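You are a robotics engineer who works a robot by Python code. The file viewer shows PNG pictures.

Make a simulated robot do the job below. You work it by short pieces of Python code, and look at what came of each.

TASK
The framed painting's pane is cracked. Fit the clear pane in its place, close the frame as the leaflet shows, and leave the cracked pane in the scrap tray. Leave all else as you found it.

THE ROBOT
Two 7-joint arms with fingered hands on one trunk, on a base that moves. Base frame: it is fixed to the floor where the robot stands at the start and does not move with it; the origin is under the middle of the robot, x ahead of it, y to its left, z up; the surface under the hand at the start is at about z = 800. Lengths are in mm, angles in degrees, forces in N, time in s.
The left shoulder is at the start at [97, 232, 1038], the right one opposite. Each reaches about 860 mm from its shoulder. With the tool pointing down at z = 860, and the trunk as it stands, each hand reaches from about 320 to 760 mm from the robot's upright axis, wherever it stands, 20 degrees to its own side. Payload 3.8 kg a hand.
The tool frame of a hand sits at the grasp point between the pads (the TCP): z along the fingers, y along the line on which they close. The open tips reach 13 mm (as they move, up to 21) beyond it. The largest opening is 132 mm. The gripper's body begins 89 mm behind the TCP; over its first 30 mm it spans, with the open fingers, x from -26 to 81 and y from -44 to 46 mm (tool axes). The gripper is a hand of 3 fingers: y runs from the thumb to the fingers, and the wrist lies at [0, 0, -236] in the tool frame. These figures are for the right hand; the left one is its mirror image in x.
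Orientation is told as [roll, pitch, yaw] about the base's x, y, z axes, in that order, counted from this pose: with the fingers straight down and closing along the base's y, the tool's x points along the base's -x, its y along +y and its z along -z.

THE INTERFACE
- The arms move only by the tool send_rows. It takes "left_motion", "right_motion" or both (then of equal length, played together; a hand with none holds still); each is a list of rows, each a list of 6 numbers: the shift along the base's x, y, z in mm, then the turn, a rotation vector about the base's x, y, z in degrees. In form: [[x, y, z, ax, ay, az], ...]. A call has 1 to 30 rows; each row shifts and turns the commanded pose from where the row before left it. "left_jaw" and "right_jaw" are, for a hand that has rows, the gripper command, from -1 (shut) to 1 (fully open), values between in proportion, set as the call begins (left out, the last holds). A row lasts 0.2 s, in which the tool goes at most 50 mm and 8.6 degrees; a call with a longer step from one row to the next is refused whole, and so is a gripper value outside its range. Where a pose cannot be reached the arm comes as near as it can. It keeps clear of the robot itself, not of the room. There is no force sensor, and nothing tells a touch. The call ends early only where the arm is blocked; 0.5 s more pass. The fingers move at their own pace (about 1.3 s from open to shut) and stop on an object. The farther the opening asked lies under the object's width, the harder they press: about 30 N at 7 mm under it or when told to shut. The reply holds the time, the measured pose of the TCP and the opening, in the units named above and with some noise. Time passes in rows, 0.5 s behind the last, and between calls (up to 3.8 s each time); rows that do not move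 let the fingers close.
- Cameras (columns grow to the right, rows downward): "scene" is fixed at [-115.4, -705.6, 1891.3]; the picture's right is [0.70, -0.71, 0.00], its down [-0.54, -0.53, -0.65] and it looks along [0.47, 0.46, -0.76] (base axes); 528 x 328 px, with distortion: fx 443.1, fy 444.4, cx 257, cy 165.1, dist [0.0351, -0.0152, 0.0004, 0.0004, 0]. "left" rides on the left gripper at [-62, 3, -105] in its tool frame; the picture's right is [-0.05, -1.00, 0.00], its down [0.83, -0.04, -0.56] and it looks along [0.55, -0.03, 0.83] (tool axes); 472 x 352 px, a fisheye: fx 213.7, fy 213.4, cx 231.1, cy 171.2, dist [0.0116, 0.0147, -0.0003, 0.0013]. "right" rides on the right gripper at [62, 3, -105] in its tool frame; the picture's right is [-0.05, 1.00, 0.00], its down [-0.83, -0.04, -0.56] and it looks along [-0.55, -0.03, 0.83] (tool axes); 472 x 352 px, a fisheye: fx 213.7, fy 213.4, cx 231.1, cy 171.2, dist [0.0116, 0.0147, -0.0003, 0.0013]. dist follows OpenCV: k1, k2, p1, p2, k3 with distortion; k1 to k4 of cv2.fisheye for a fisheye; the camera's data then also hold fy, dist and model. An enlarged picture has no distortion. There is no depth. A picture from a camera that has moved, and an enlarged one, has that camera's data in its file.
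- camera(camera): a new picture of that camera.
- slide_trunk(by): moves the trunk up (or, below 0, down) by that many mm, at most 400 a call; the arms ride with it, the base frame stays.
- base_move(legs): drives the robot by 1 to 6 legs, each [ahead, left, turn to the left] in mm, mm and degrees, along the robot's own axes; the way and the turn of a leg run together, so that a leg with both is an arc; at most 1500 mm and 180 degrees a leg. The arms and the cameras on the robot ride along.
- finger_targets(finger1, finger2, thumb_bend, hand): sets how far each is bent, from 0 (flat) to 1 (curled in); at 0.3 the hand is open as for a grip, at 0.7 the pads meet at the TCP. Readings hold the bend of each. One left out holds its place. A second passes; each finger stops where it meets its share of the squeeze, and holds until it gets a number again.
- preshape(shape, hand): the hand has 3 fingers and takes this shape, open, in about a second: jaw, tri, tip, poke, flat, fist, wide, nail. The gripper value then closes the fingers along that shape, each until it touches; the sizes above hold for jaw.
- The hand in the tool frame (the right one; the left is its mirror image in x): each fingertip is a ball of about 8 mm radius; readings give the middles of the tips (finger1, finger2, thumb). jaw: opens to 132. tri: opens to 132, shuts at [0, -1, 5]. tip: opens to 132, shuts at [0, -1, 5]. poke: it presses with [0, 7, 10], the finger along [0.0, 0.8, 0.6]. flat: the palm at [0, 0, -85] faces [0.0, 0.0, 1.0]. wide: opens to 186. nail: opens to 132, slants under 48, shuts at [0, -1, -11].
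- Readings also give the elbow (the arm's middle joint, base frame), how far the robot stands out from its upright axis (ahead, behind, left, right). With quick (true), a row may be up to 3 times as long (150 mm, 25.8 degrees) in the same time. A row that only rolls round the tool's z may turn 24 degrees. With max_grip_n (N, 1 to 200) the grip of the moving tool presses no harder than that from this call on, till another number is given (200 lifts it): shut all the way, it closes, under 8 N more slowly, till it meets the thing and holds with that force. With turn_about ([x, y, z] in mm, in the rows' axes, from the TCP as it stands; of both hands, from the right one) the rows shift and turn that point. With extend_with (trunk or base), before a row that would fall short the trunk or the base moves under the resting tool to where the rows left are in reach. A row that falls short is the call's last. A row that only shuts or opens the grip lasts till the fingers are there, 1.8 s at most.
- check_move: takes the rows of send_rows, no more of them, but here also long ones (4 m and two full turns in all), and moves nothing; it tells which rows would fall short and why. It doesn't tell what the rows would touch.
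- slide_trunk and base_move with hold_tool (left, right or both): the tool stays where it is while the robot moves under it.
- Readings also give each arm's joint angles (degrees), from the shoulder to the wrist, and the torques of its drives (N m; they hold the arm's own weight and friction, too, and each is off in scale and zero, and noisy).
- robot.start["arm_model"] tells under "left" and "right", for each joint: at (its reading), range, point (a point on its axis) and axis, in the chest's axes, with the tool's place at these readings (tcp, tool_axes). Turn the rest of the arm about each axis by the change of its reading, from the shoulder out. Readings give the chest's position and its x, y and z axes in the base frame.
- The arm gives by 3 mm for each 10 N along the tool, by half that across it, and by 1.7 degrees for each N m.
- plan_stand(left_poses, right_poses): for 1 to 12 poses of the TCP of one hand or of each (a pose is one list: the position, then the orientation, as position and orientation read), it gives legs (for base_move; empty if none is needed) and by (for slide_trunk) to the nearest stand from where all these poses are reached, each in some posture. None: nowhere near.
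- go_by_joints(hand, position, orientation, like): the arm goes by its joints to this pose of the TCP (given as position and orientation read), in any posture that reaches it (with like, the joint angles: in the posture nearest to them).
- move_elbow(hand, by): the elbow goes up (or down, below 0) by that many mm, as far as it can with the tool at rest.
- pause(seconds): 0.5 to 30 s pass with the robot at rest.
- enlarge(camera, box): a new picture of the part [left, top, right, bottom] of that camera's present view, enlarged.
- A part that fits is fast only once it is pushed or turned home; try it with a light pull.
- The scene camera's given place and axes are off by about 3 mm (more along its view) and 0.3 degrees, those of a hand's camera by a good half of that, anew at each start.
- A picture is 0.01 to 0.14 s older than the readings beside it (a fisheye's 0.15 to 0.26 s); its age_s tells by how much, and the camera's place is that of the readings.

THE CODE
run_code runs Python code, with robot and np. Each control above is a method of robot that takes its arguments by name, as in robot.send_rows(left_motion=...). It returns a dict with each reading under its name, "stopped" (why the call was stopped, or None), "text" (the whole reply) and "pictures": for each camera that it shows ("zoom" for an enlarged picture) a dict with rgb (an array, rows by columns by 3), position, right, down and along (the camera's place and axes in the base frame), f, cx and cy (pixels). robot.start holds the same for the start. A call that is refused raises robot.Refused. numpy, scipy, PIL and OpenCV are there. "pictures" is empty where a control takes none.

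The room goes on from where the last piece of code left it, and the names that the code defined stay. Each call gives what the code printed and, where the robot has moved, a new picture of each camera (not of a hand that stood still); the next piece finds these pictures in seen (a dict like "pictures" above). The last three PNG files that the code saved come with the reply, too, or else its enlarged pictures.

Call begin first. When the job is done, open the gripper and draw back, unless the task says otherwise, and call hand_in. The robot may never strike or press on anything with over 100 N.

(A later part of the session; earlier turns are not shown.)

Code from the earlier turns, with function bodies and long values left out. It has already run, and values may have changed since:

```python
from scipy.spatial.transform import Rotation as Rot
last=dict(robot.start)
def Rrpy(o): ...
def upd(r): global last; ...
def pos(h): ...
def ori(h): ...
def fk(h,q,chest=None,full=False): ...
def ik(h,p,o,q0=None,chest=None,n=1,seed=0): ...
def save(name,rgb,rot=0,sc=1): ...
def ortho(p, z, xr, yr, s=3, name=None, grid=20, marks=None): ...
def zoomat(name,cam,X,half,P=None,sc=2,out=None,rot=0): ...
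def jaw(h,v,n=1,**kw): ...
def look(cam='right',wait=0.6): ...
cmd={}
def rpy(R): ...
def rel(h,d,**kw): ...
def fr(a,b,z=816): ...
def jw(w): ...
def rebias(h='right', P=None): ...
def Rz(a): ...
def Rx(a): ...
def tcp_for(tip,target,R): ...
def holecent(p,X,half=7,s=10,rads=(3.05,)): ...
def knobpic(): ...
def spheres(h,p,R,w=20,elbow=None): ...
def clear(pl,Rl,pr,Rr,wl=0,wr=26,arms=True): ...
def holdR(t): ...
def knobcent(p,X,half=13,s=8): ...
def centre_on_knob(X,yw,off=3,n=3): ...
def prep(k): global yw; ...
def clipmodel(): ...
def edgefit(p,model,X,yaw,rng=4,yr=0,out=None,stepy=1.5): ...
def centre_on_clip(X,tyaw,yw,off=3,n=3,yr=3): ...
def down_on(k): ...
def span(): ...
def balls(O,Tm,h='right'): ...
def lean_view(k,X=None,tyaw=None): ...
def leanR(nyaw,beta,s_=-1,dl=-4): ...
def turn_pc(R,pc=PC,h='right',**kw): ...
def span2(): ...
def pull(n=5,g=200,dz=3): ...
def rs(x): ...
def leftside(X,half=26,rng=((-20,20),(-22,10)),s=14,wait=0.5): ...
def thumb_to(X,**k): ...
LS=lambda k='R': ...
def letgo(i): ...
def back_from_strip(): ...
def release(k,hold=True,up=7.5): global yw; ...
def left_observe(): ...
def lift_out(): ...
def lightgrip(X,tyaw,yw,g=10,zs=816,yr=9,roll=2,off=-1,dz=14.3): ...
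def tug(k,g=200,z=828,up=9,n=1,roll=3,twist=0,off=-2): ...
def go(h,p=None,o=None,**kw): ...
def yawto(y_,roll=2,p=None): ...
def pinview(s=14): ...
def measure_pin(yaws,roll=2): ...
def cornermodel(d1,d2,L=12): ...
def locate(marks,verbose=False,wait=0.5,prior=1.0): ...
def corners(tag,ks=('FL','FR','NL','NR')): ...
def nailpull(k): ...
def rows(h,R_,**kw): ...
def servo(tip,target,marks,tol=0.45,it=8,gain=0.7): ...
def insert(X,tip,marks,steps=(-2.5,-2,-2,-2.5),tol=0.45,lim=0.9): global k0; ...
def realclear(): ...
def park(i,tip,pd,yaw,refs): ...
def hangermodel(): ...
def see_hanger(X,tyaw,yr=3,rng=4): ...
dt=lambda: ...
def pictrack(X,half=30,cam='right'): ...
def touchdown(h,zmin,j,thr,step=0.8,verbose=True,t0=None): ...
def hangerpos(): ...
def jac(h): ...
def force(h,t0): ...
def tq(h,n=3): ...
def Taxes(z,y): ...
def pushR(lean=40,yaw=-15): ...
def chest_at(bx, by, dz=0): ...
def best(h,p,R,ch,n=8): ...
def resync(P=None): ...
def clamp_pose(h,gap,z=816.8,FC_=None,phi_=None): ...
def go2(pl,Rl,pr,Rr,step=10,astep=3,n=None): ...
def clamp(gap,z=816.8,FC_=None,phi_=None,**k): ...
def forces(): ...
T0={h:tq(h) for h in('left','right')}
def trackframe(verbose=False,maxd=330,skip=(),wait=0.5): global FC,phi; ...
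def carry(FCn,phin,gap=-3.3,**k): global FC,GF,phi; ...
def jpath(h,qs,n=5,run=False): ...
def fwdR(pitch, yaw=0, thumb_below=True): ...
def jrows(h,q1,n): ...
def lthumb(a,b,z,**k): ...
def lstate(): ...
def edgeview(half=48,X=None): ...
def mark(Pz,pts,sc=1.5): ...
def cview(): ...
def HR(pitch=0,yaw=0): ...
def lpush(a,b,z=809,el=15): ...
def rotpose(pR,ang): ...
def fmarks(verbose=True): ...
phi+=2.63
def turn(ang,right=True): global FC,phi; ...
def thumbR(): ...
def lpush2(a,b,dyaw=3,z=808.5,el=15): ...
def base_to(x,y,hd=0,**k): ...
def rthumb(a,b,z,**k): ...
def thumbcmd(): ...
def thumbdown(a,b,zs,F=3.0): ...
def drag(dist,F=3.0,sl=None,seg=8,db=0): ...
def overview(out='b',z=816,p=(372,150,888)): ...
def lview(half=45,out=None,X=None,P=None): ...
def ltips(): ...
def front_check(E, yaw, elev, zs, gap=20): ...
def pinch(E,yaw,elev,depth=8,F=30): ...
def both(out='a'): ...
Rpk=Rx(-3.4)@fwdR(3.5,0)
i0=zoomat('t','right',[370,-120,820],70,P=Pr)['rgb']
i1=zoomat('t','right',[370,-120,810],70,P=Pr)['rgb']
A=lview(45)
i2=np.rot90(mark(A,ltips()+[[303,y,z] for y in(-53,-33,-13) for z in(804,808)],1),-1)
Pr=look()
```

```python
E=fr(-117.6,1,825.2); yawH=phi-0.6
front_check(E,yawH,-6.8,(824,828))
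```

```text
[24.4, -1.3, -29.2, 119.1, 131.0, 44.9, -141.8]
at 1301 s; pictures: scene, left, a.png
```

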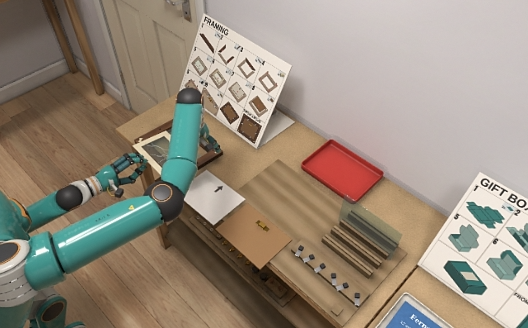

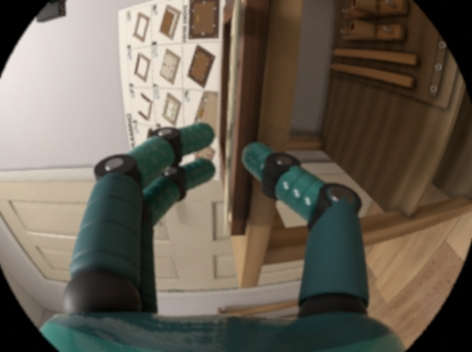

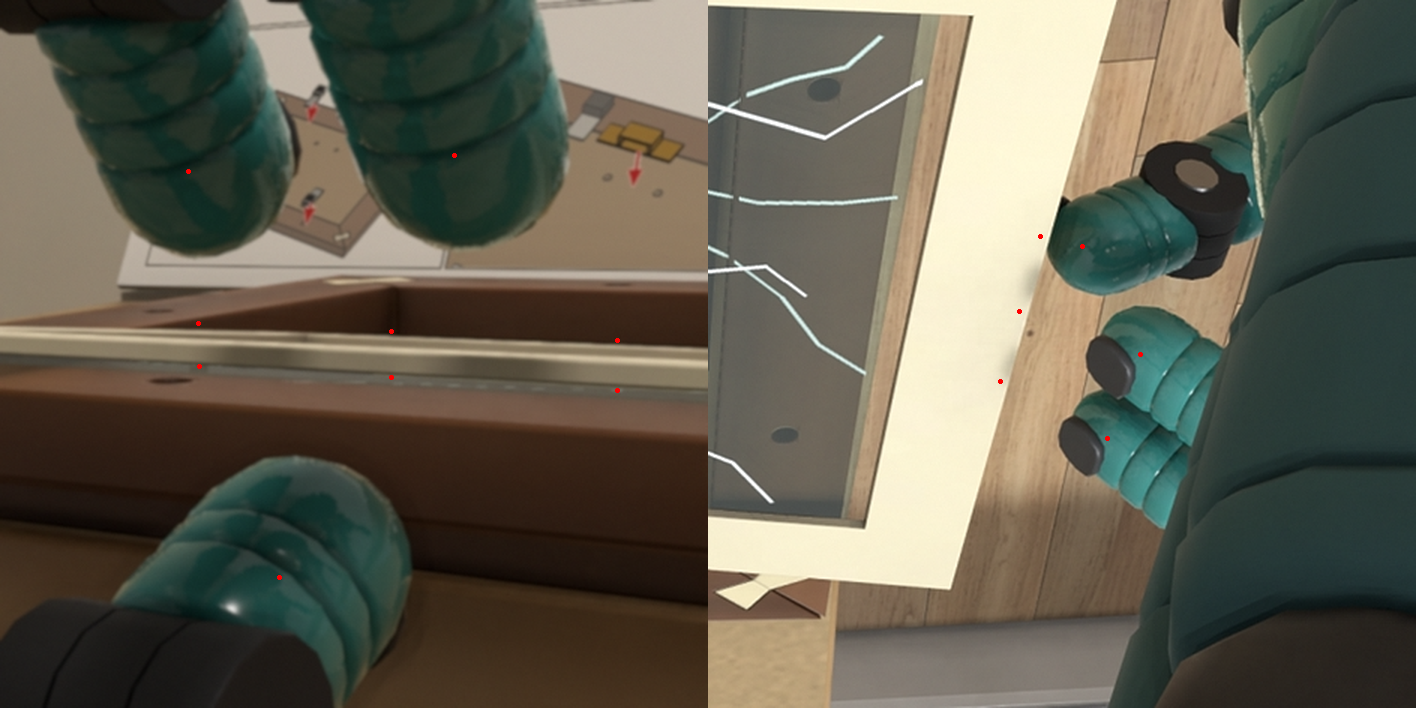

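```python
E=fr(-118.8,1,825.6); pinch(E,yawH,-6.8,depth=5.8)
go('left',cmd['left'][0]+[0,0,4],fwdR(-1,yawH),step=1,astep=1.5)
go('left',cmd['left'][0]+[0,0,10],fwdR(5,yawH),step=2,astep=1.5)
print(last['left_width'],last['left_fingertips'])
Pl,Pr=both(); _=zoomat('b','right',fr(-50,-80,830),75,P=Pr,out='b',sc=1.7)
```

```text
before [ 1.3  -0.12 -0.05]
0.0 [[-11.9, 5.2, 5.4], [12.3, 5.0, 4.8], [0.3, -6.8, 2.4]] [ 3.45 -0.63 -1.06]
0.0 [[-11.9, 5.2, 5.4], [12.3, 5.0, 4.8], [0.3, -6.8, 2.4]]
at 1310 s; pictures: scene, left, a.png, b.png
```

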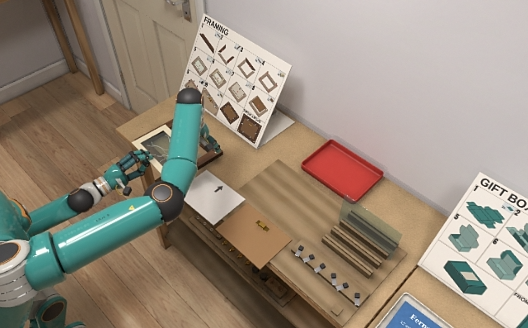

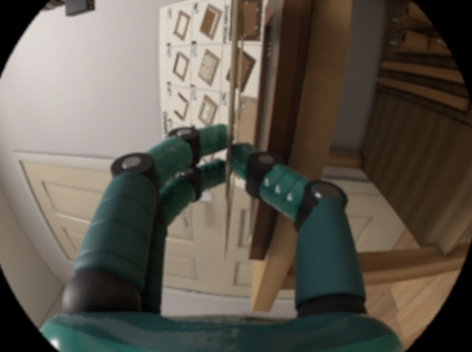

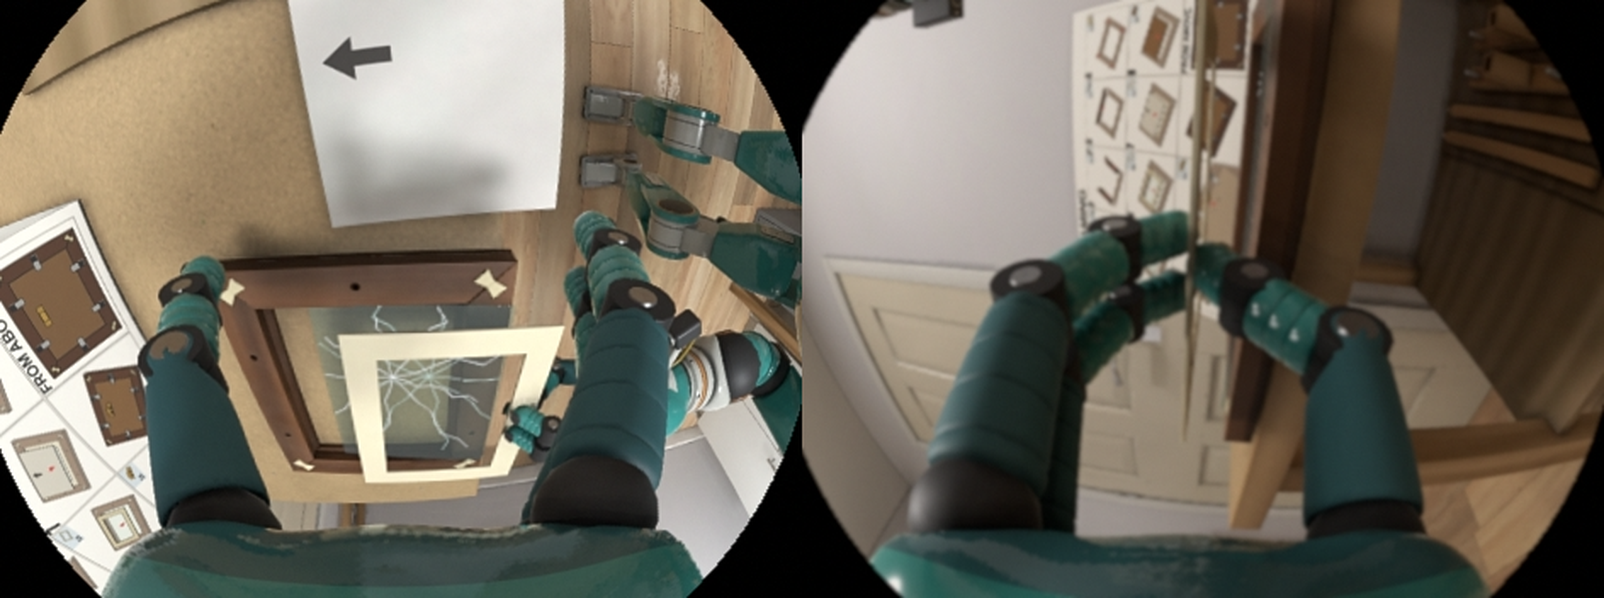

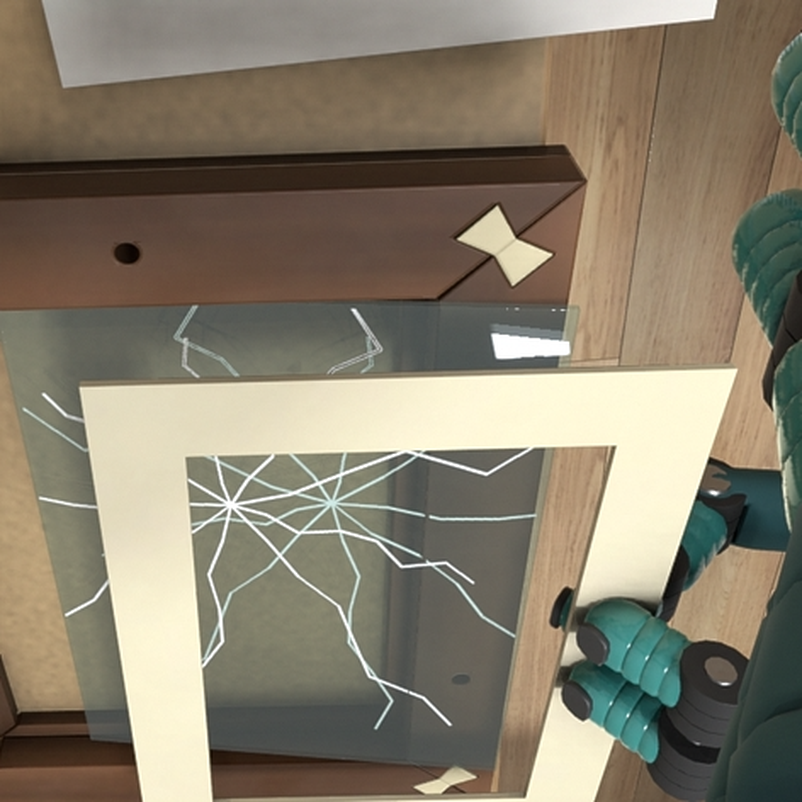

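```python
go('left',[300,205,855],fwdR(4,0),step=5,astep=1.5)
go('right',[392,45,900],Rz(87),step=10)
base_to(-262,-62)
go('right',[378,-160,885],Rz(87),step=10)
Rpm=Rx(-3.4)@fwdR(2.5,0)
go('left',[286,-33,828],Rpm,step=6,astep=1.5)
go('left',[286,-33,815],Rpm,step=3); T0['left']=tq('left',2)
Pr=look(); i0=zoomat('t','right',[350,-120,810],70,P=Pr)['rgb']
go('left',[286,-33,809.6],Rpm,step=1); tq('left',1); print(force('left',T0['left']),pos('left'))
Pr=look(); i1=zoomat('t','right',[350,-120,810],70,P=Pr)['rgb']; i2=np.rot90(lview(90)['rgb'],-1)
save('a',np.hstack([i0,i1,i2]),0,1.1)
```

```text
base [-262.6, -54.6, -0.1] [281.7 -23.7 855.4] [ 374. -184.  901.] [-220.6, -57.4, 1075.3]
[-0.2   0.12 -1.08] [286.2 -33.5 809.7]
at 1325 s; pictures: scene, right, left, a.png
```

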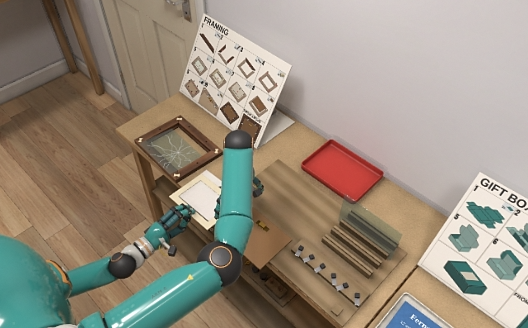

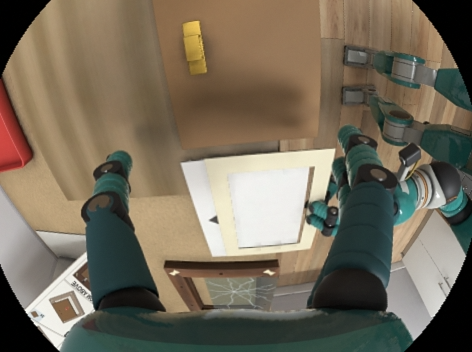

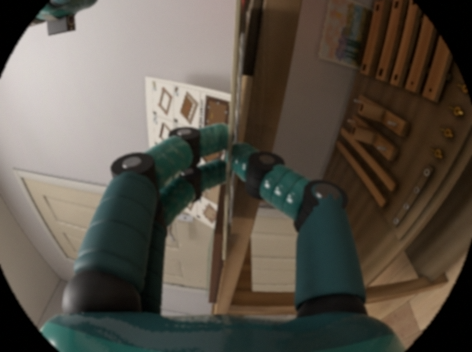

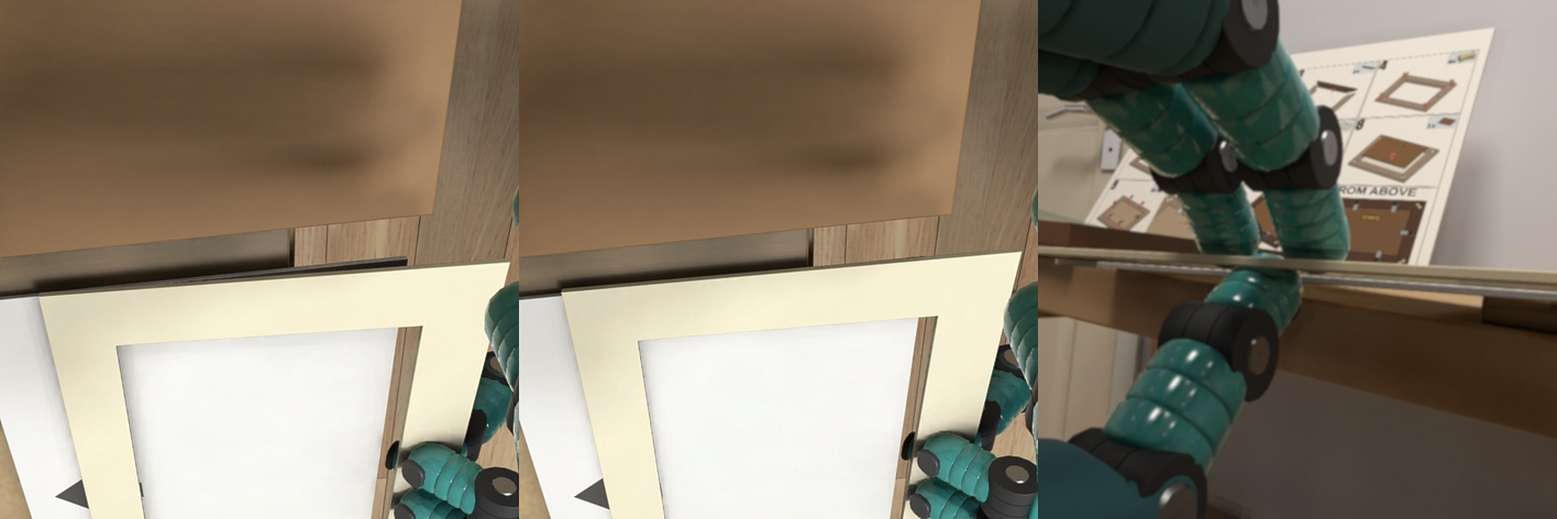

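```python
jaw('left',jw(16),n=4); tq('left',1)
A=lview(45); i2=np.rot90(mark(A,ltips()+[[280,y,z] for y in(-53,-33,-13) for z in(806,810)],1),-1)
go('left',[245,-33,808],Rpm,step=5); go('left',[220,5,800],fwdR(2,0),step=15)
go('right',[378,-150,900],Rz(87),step=10)
Pr=look(); o=ortho(Pr,809,(260,460),(-160,100),s=2.4,name='a'); save('c',i2)
base_to(-244,168)
rebias('right'); P=overview(); trackframe()
Rd=Rz(phi+90)@Rx(4); SL=0.13
z=thumbdown(-10,0,810.5,F=2.4)
drag(27,seg=9,F=2.4,sl=0.05)
rel('right',[0,0,5],n=4); rel('right',[0,0,30],step=10)
P=overview(); trackframe()
```

```text
base [-245.0, 168.1, 0.6] [236.3 230.9 799.9] [394.6  78.8 898.6] [-202.9, 166.4, 1073.6]
frame [428.37 196.72] -3.56 n 8 res [1.3 1.5 1.5 1.8 1.2 1.  0.8 1.2]
820.0 [-0.1 -0.  -0.1]; 818.8 [ 0.1  0.3 -1.2]; 818.1 [-0.4  0.2 -1.1]; 817.4 [-0.9 -0.  -3.1]; 
[-1.5 -0.2 -2.2]; [-1.8 -0.3 -2.3]; [-4.  -1.4 -2.1]; [-37.     0.   818.63]
frame [428.37 195.76] -3.67 n 6 res [1.  1.3 0.9 0.6 0.6 1.8]
at 1361 s; pictures: scene, right, left, a.png, c.png, b.png
```

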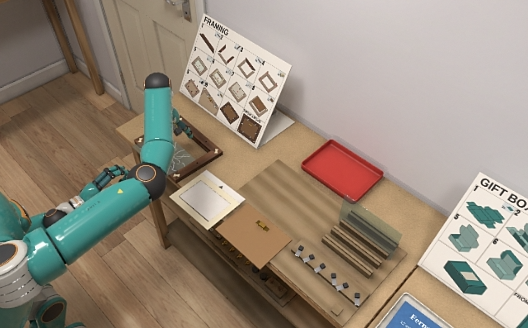

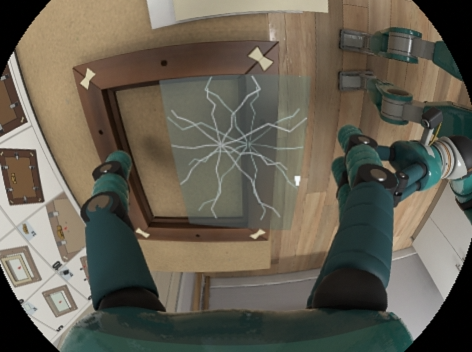

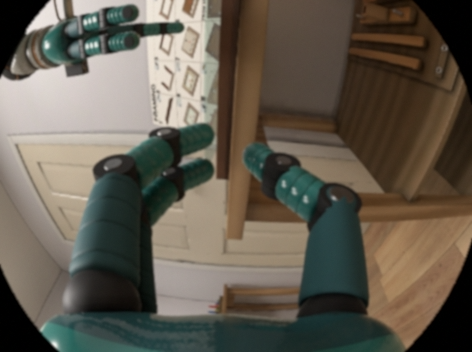

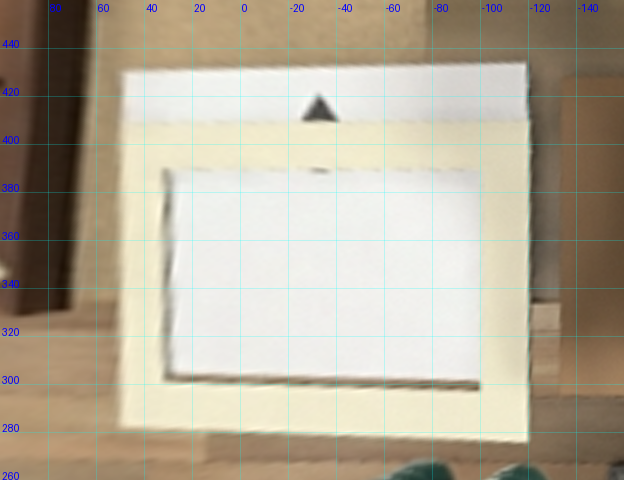

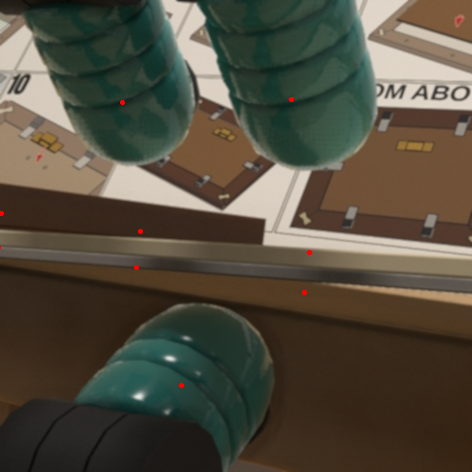

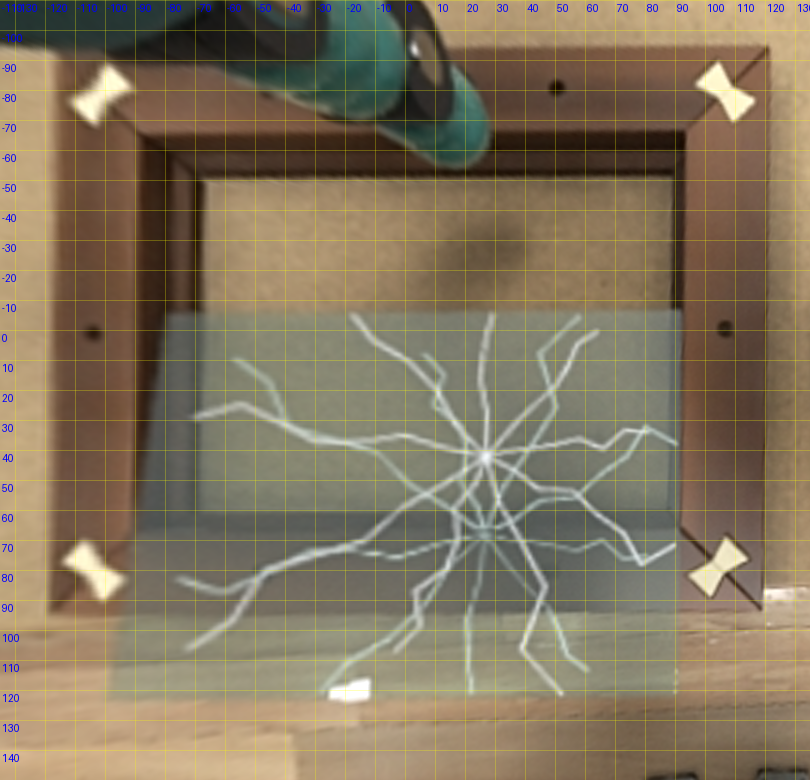

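```python
go('right',[395,45,885],Rz(87),step=25)
print(fk('left',np.array(last['left_joint angles']),None,True)[2].round(0))
def ikpath(h,poses,ch,q0):
    q=np.array(q0,float); 
    for (p0,R_0),(p1,R_1) in zip(poses[:-1],poses[1:]):
        rv=Rot.from_matrix(R_1@R_0.T).as_rotvec(); mm=99
        for t in np.linspace(0,1,7)[1:]:
            e,m,q,el=ik(h,np.array(p0)+(np.array(p1)-np.array(p0))*t,Rot.from_rotvec(rv*t).as_matrix()@R_0,q0=q,chest=ch)[0]; mm=min(mm,m)
        print(np.round(p1),f'e {e:.0f} minmargin {mm:.0f}',q.round(0),'elbow',el.round(0))
    return q
q0=[24,-1,-29,119,131,45,-142]
for dz in (0,90):
    print('dz',dz); ch=chest_at(0,0,dz)
    ikpath('left',[((560,30,850),fwdR(0)),((640,120,950),fwdR(0)),((640,150,900),fwdR(-20)),((640,150,850),fwdR(-45)),((600,150,900),fwdR(-65)),((540,150,930),fwdR(-90)),((540,150,1000),fwdR(-90))],ch,q0)
```

```text
Traceback (most recent call last):
  File "code156", line 2, in <module>
    print(fk('left',np.array(last['left_joint angles']),None,True)[2].round(0))
          ^^^^^^^^^^^^^^^^^^^^^^^^^^^^^^^^^^^^^^^^^^^^^^^^^^^^^^^^^^^^^^^^^
AttributeError: 'list' object has no attribute 'round'. Did you mean: 'count'?
at 1363 s; pictures: scene, right
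```

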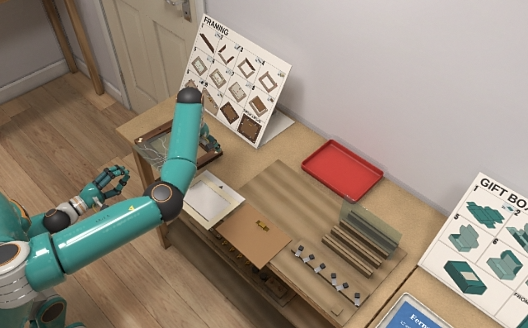

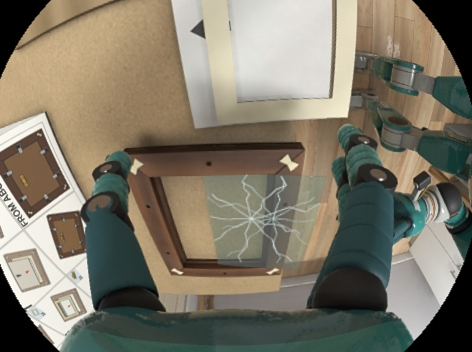

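```python
print(np.array(fk('left',np.array(last['left_joint angles']),None,True)[2]).round(0))
def ikpath(h,poses,ch,q0):
    q=np.array(q0,float); 
    for (p0,R_0),(p1,R_1) in zip(poses[:-1],poses[1:]):
        rv=Rot.from_matrix(R_1@R_0.T).as_rotvec(); mm=99
        for t in np.linspace(0,1,7)[1:]:
            e,m,q,el=ik(h,np.array(p0)+(np.array(p1)-np.array(p0))*t,Rot.from_rotvec(rv*t).as_matrix()@R_0,q0=q,chest=ch)[0]; mm=min(mm,m)
        print(np.round(p1),f'e {e:.0f} minmargin {mm:.0f}',q.round(0),'elbow',el.round(0))
    return q
q0=[24,-1,-29,119,131,45,-142]
for dz in (0,90):
    print('dz',dz); ch=chest_at(0,0,dz)
    ikpath('left',[((560,30,850),fwdR(0)),((640,120,950),fwdR(0)),((640,150,900),fwdR(-20)),((640,150,850),fwdR(-45)),((600,150,900),fwdR(-65)),((540,150,930),fwdR(-90)),((540,150,1000),fwdR(-90))],ch,q0)
```

```text
[[-186.  341. 1066.]
 [-183.  410. 1064.]
 [-209.  411.  971.]
 [-248.  395.  748.]
 [-166.  337.  742.]
 [  -1.  231.  791.]
 [  54.  232.  793.]]
dz 0
[640 120 950] e 0 minmargin 14 [  55.   31.  -31.  118.  150.   66. -122.] elbow [259. 350. 825.]
[640 150 900] e 2 minmargin 0 [  49.   -2.    0.  119.  164.   70. -172.] elbow [205. 192. 775.]
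[640 150 850] e 11 minmargin 0 [  61.   -2.    4.  108.  164.   95. -172.] elbow [259. 176. 809.]
[600 150 900] e 35 minmargin 0 [  71.   -2.    8.  107.  164.  115. -172.] elbow [301. 162. 848.]
[540 150 930] e 81 minmargin 0 [ 153.   -9.  147.   68.   44.   84. -172.] elbow [ 311.   35. 1209.]
[ 540  150 1000] e 77 minmargin 0 [ 159.   -4.  147.   64.   42.   91. -172.] elbow [ 304.   53. 1247.]
dz 90
[640 120 950] e 0 minmargin 27 [  38.   23.  -35.   99.  137.   50. -109.] elbow [195. 328. 898.]
[640 150 900] e 0 minmargin 0 [  34.   13.  -17.  101.  164.   55. -145.] elbow [173. 287. 877.]
[640 150 850] e 9 minmargin 0 [  43.   -7.    5.   91.  164.   74. -172.] elbow [200. 175. 896.]
[600 150 900] e 17 minmargin 0 [  56.   -6.    9.   90.  164.  105. -172.] elbow [255. 164. 942.]
[540 150 930] e 68 minmargin 0 [  64.  -12.   19.   82.  155.  115. -172.] elbow [272. 129. 975.]
[ 540  150 1000] e 67 minmargin 0 [ 108.   12.   58.    2.  139.  113. -171.] elbow [ 360.  197. 1225.]
at 1363 s; pictures: none, as the robot has not moved
```

```python
q0=[24,-1,-29,119,-49,-45,38]
for dz in (0,90):
  for yy in (150,):
    print('dz',dz,yy); ch=chest_at(0,0,dz)
    ikpath('left',[((560,30,850),fwdR(0)),((640,yy,950),fwdR(0)),((640,yy,900),fwdR(-20)),((640,yy,850),fwdR(-45)),((600,yy,900),fwdR(-65)),((540,yy,930),fwdR(-90)),((540,yy,1000),fwdR(-90))],ch,q0)
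q=np.array(last['left_joint angles']); like=q.copy(); like[4]-=180; like[5]*=-1; like[6]+=180; print(q,like)
for t in np.linspace(0,1,7): print(fk('left',q+(like-q)*t)[0].round(0),end=' ')
```

```text
dz 0 150
[640 150 950] e 0 minmargin 24 [ 47.  23. -18. 120. -27. -57.  44.] elbow [220. 323. 790.]
[640 150 900] e 0 minmargin 24 [ 51.  19. -13. 119. -10. -75.  31.] elbow [238. 298. 794.]
[640 150 850] e 0 minmargin 26 [ 73.  46. -38. 109.  27. -87.  58.] elbow [324. 393. 927.]
[600 150 900] e 0 minmargin 29 [117.  64. -83. 105.  76. -74.  70.] elbow [ 351.  408. 1142.]
[540 150 930] e 0 minmargin 29 [127.  62. -89.  93. 107. -86.  57.] elbow [ 355.  384. 1181.]
[ 540  150 1000] e 0 minmargin 23 [135.  62. -90.  88. 113. -92.  54.] elbow [ 345.  376. 1216.]
dz 90 150
[640 150 950] e 0 minmargin 36 [ 36.  26. -32. 101. -41. -47.  70.] elbow [185. 347. 899.]
[640 150 900] e 0 minmargin 42 [ 39.  26. -30. 102. -14. -59.  52.] elbow [202. 344. 909.]
[640 150 850] e 0 minmargin 43 [ 57.  37. -45.  93.  20. -71.  57.] elbow [274. 372. 993.]
[600 150 900] e 0 minmargin 42 [ 91.  52. -81.  93.  67. -67.  67.] elbow [ 328.  387. 1173.]
[540 150 930] e 0 minmargin 37 [102.  50. -89.  82. 101. -78.  52.] elbow [ 336.  362. 1222.]
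[ 540  150 1000] e 0 minmargin 33 [111.  52. -91.  81. 107. -82.  50.] elbow [ 328.  359. 1266.]
[  11.4    0.7  -32.8  117.3   98.2   34.7 -112.2] [ 11.4   0.7 -32.8 117.3 -81.8 -34.7  67.8]
[235. 233. 799.] [221. 197. 864.] [200. 144. 879.] [192. 108. 849.] [203. 113. 803.] [224. 162. 778.] [235. 233. 799.]
at 1363 s; pictures: none, as the robot has not moved
```

```python
try:
    r=upd(robot.go_by_joints(hand='left',position=[225.,233.,805.],orientation=[float(x) for x in rpy(fwdR(0,0))],like=[float(x) for x in like]))
    print(r['text'][:400])
except robot.Refused as e: print('refused',e)
tq('left',1); cmd['left']=[pos('left'),Rrpy(ori('left'))]; print(last['left_joint angles'],pos('left'),ori('left'),last['chest position'],pos('right'))
```

```text
t: 1367.2
left_position: [225.1, 234.3, 804.0]
left_orientation: [89.8, -0.3, -90.1]
left_width: 16.5
left_shape: jaw
left_bend: [0.65, 0.65, 0.65]
left_fingertips: [[-11.1, 16.0, 4.3], [11.6, 16.2, 5.6], [-0.5, -17.0, 2.3]]
left_joint angles: [8.5, -1.0, -32.5, 121.1, -75.8, -33.3, 59.9]
left_joint torques: [2.44, -3.84, -1.94, 6.8, -0.64, 0.56, -0.09]
left_elbow: [-265.0, 387.3, 750.8]
right_pos
[8.5, -1.0, -32.5, 121.1, -75.8, -33.3, 59.8] [225.3 234.2 804. ] [ 89.7  -0.1 -90.1] [-203.3, 167.6, 1075.1] [397.4  46.4 886.6]
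at 1368 s; pictures: scene, left
```

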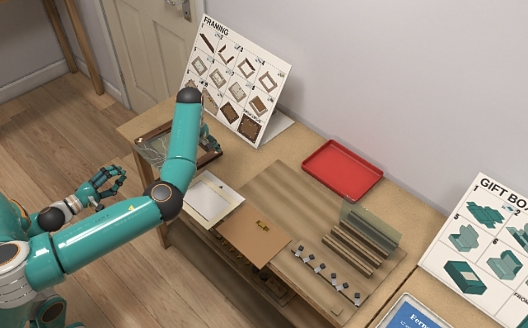

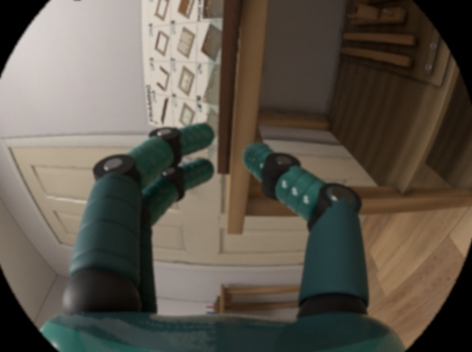

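```python
cmd['right']=[pos('right'),Rrpy(ori('right'))]
E=fr(-119,0,825.4); yawH=phi
front_check(E,yawH,-7,(824,828))
```

```text
[24.3, -2.5, -29.0, 119.2, -49.2, -44.8, 37.3]
at 1372 s; pictures: scene, left, a.png
```

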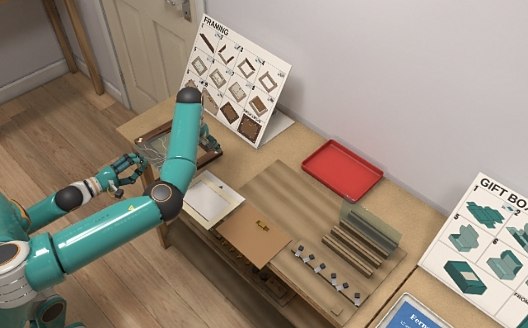

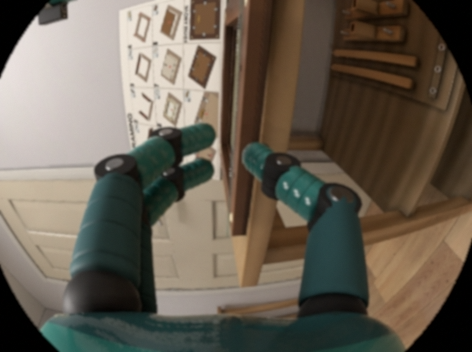

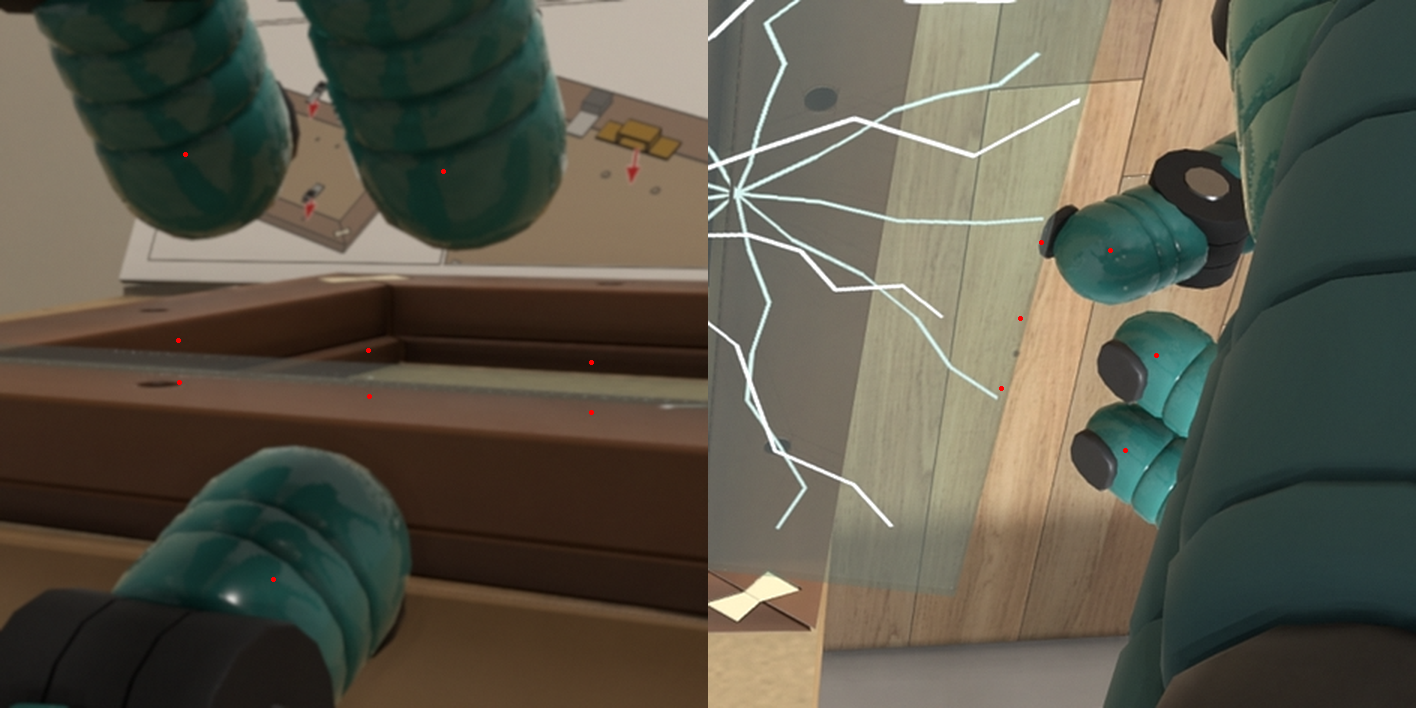

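```python
E=fr(-120.3,0,825.7); pinch(E,yawH,-7,depth=9.3,F=26)
go('left',cmd['left'][0]+[0,0,3],fwdR(0,yawH),step=1,astep=1.5)
go('left',cmd['left'][0]+[0,0,10],fwdR(8,yawH),step=2,astep=1.5)
go('left',cmd['left'][0]+[0,0,15],fwdR(8,yawH),step=3,astep=1.5)
print(last['left_width'],last['left_fingertips'],last['left_joint angles'])
Pl,Pr=both(); _=zoomat('b','right',fr(-50,-60,840),85,P=Pr,out='b',sc=1.7)
```

```text
before [ 2.5  -0.06 -0.34]
0.0 [[-11.8, 5.3, 4.9], [12.3, 5.2, 4.0], [0.3, -7.8, 2.5]] [ 3.15  0.02 -0.15]
0.2 [[-11.8, 5.3, 4.9], [12.6, 5.7, 3.8], [-0.1, -7.0, 2.8]] [25.0, -6.2, -23.0, 109.7, -74.0, -25.1, 58.9]
at 1383 s; pictures: scene, left, a.png, b.png
```

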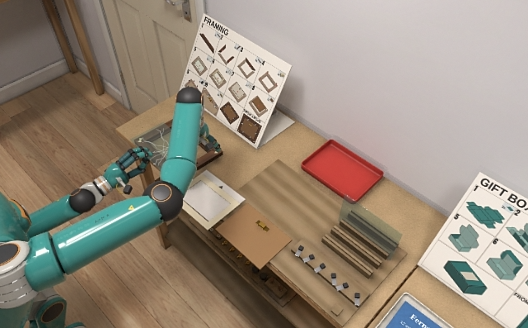

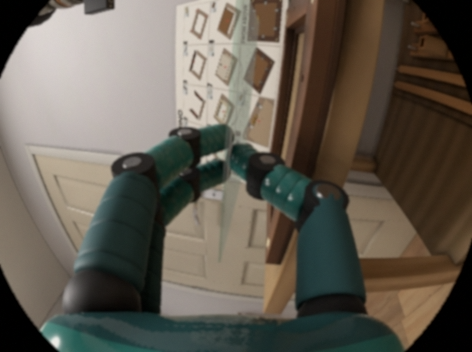

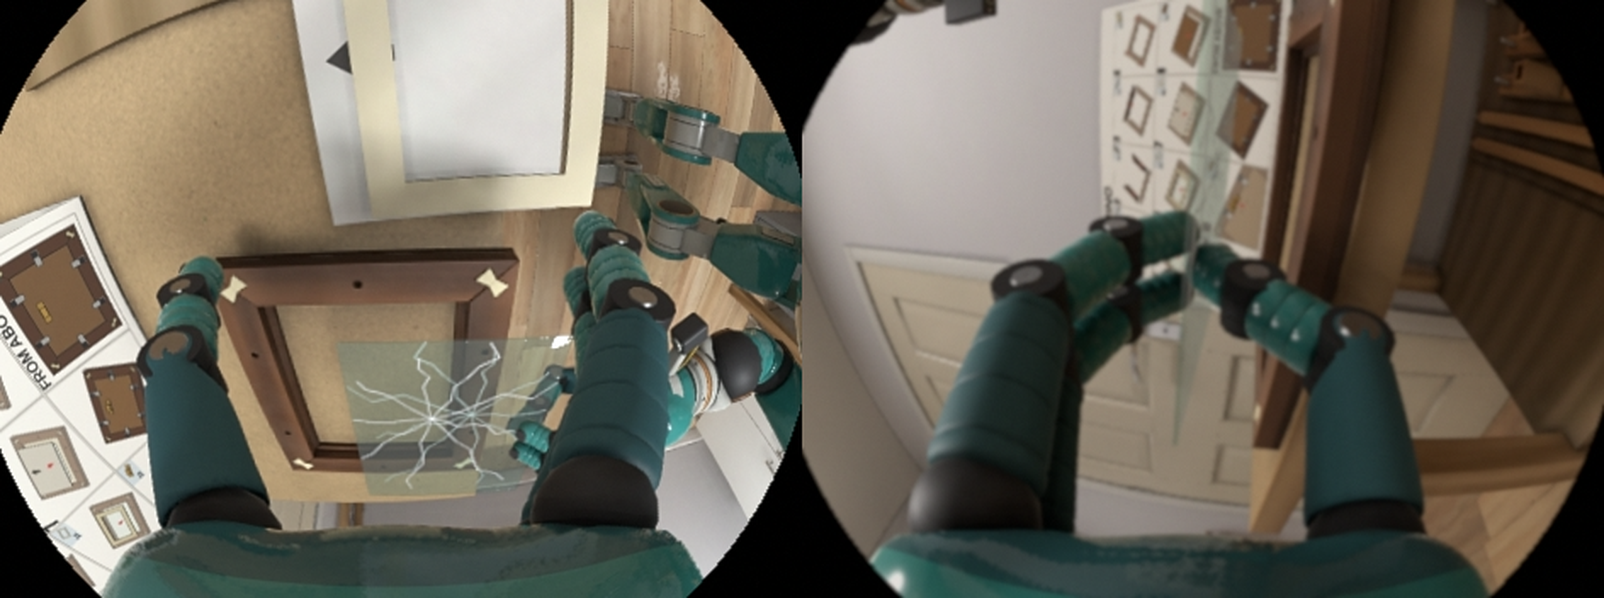

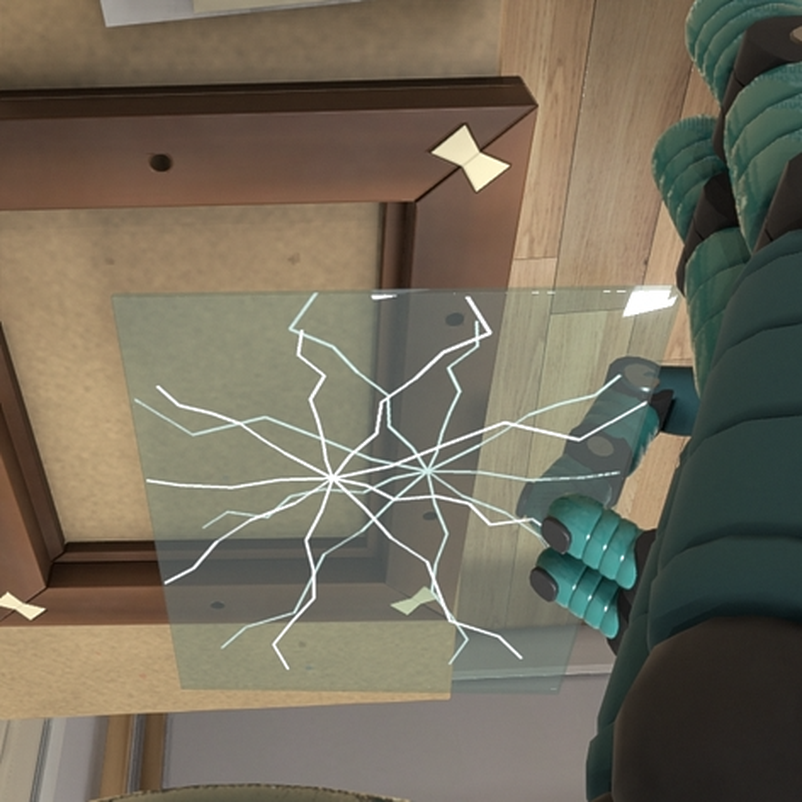

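```python
go('right',[330,-20,930],Rz(80),step=20,astep=3)
go('left',[325,285,890],fwdR(6,0),step=8,astep=1.5); print(last['left_joint angles'],last['right_joint angles'])
go('right',[260,48,930],Rz(70),step=20,astep=3,check=True); print(clear(*cmd['left'],[260,48,930],Rz(70),wl=0,wr=132))
r=upd(robot.slide_trunk(by=88)); tq('left',1); print(r['text'].split('\n')[0],r.get('stopped'))
for h in('left','right'): cmd[h]=[pos(h),Rrpy(ori(h))]; print(h,pos(h),ori(h),last[h+'_joint angles'],last[h+'_elbow'])
print(last['chest position'],last['stands out'],last['left_fingertips']); both()
```

```text
[27.5, 4.7, -19.5, 121.5, -51.1, -36.2, 44.7] [107.1, 59.8, -59.7, 86.6, 91.7, -102.0, -118.3]
every row is in reach
(117, 8, 10, 0, 22, 0, 25)
t: 1388.8 None
left [324.8 284.1 978.6] [ 96.4   0.2 -89.8] [19.1, 3.6, -20.4, 112.8, -51.8, -33.8, 48.9] [-159.1, 410.6, 842.9]
right [ 329.4  -21.8 1016.6] [ 0.2  0.  79.6] [88.6, 45.3, -47.1, 72.3, 78.9, -108.9, -126.8] [98.9, -190.8, 1163.8]
[-243.0, 165.5, 1166.5] [658.0, 280.0, 310.0, 438.0] [[-11.8, 5.3, 4.9], [12.6, 5.7, 3.8], [-0.1, -7.0, 2.8]]
at 1390 s; pictures: scene, right, left, a.png
```

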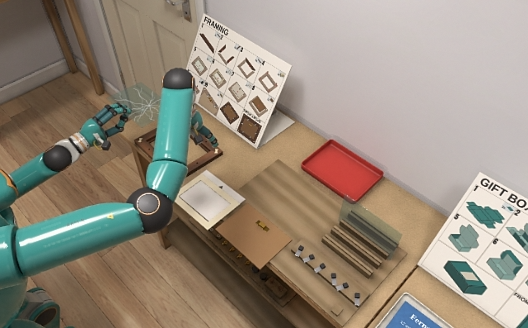

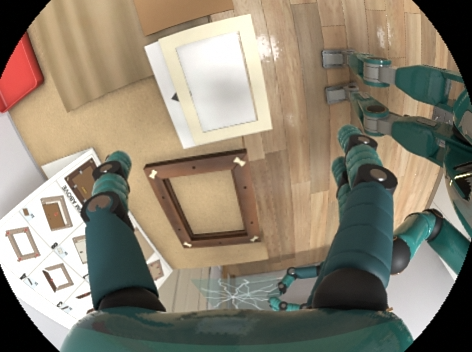

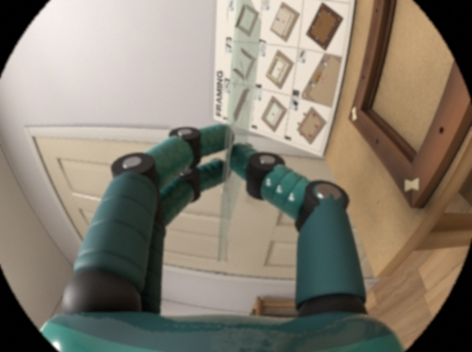

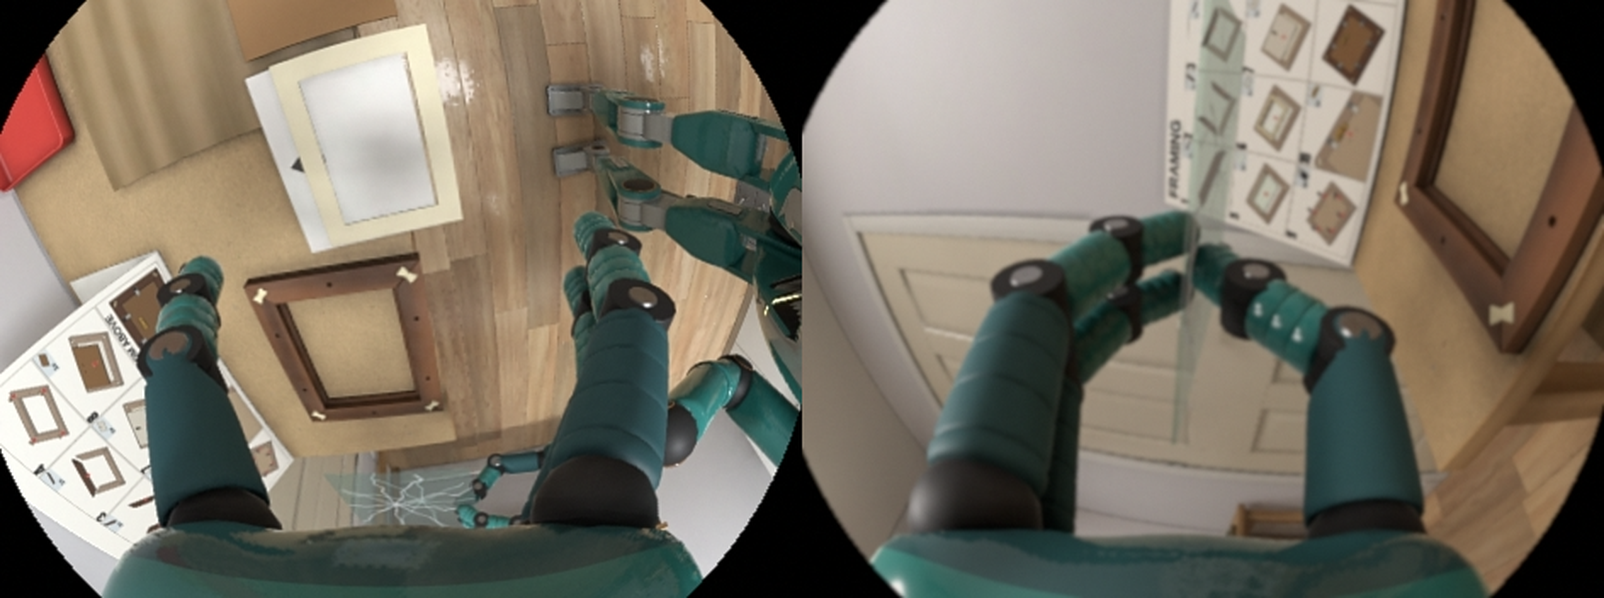

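```python
go('right',[245,48,1010],Rz(65),step=20,astep=3); print(last['right_joint angles'],last['right_elbow'],realclear())
base_to(-244,-370)
base_to(-110,-370)
print(last['left_fingertips'],last['left_elbow']); Pl,Pr=both()
```

```text
[92.2, 49.1, -58.8, 94.6, 90.8, -101.6, -89.9] [95.3, -202.6, 1186.0] (111, 8, 10)
base [-247.2, -370.6, -0.4] [ 321.5 -259.   978.5] [ 239.6 -493.7 1011.3] [-248.8, -369.9, 1168.5]
base [-116.4, -368.3, 0.1] [ 455.6 -253.4  980. ] [ 375.4 -488.1 1010.7] [-115.8, -368.6, 1167.7]
[[-11.8, 5.3, 4.9], [12.6, 5.7, 3.8], [-0.1, -7.0, 2.8]] [-25.6, -127.1, 842.8]
at 1401 s; pictures: scene, right, left, a.png
```

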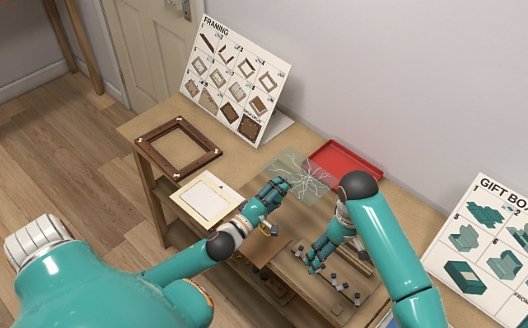

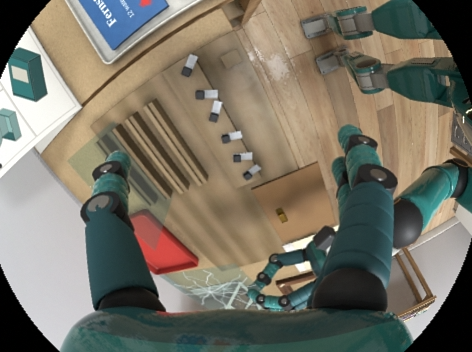

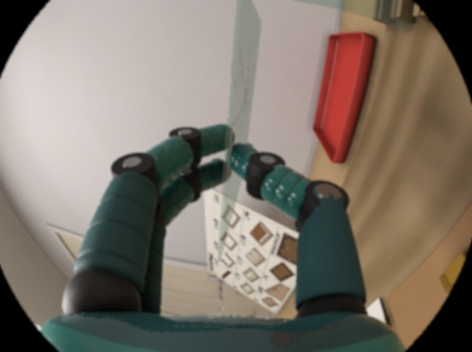

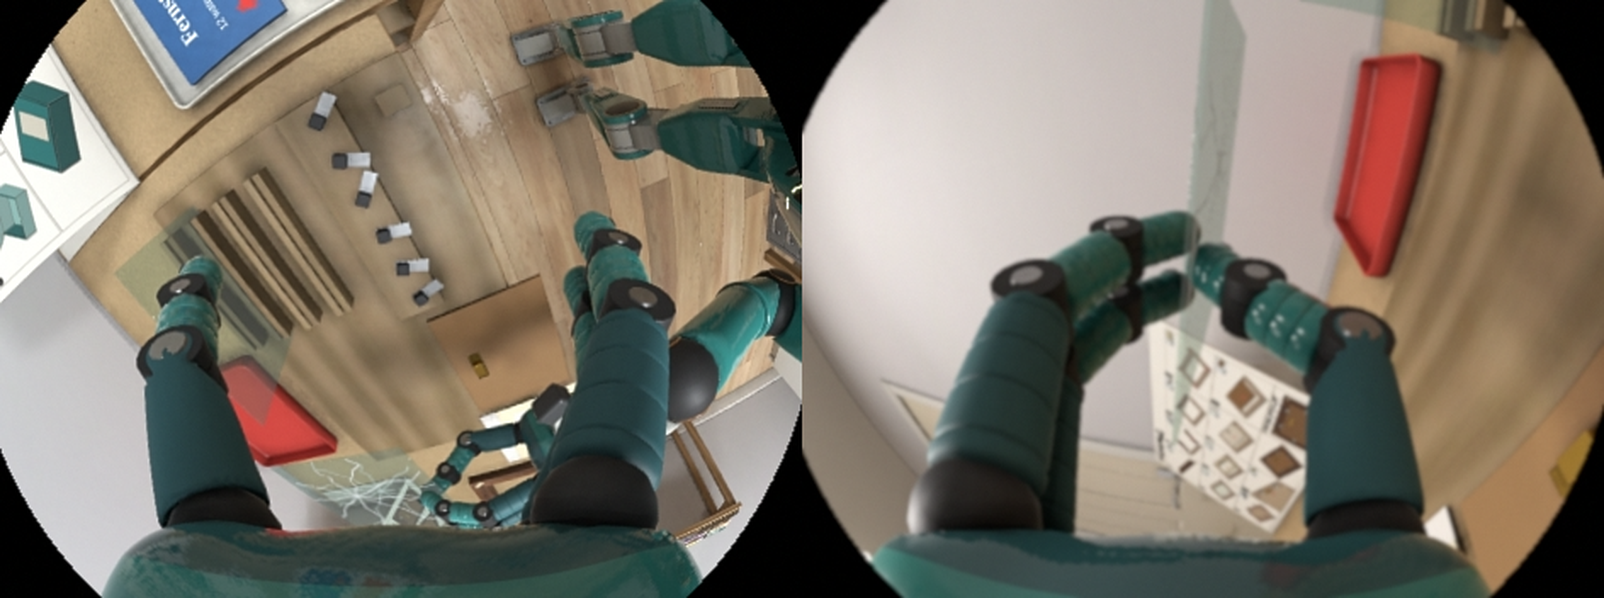

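```python
go('left',[455,-253,985],fwdR(-12,0),step=8,astep=2); print(last['left_joint angles'],last['left_elbow'],realclear())
Pl=look('left'); A=zoomat('t','left',[725,-250,810],85,P=Pl); S=zoomat('t','scene',[725,-250,810],60)
o1=ortho(A,820,(620,840),(-390,-110),s=2.8,name='a'); o2=ortho(S,820,(620,840),(-390,-110),s=2.8,name='b'); save('c',np.rot90(A['rgb'],-1),0,1.8)
```

```text
[27.4, 6.7, -20.6, 120.9, -25.9, -62.7, 30.6] [22.8, -109.4, 859.4] (105, 8, 11)
at 1404 s; pictures: scene, left, a.png, b.png, c.png
```

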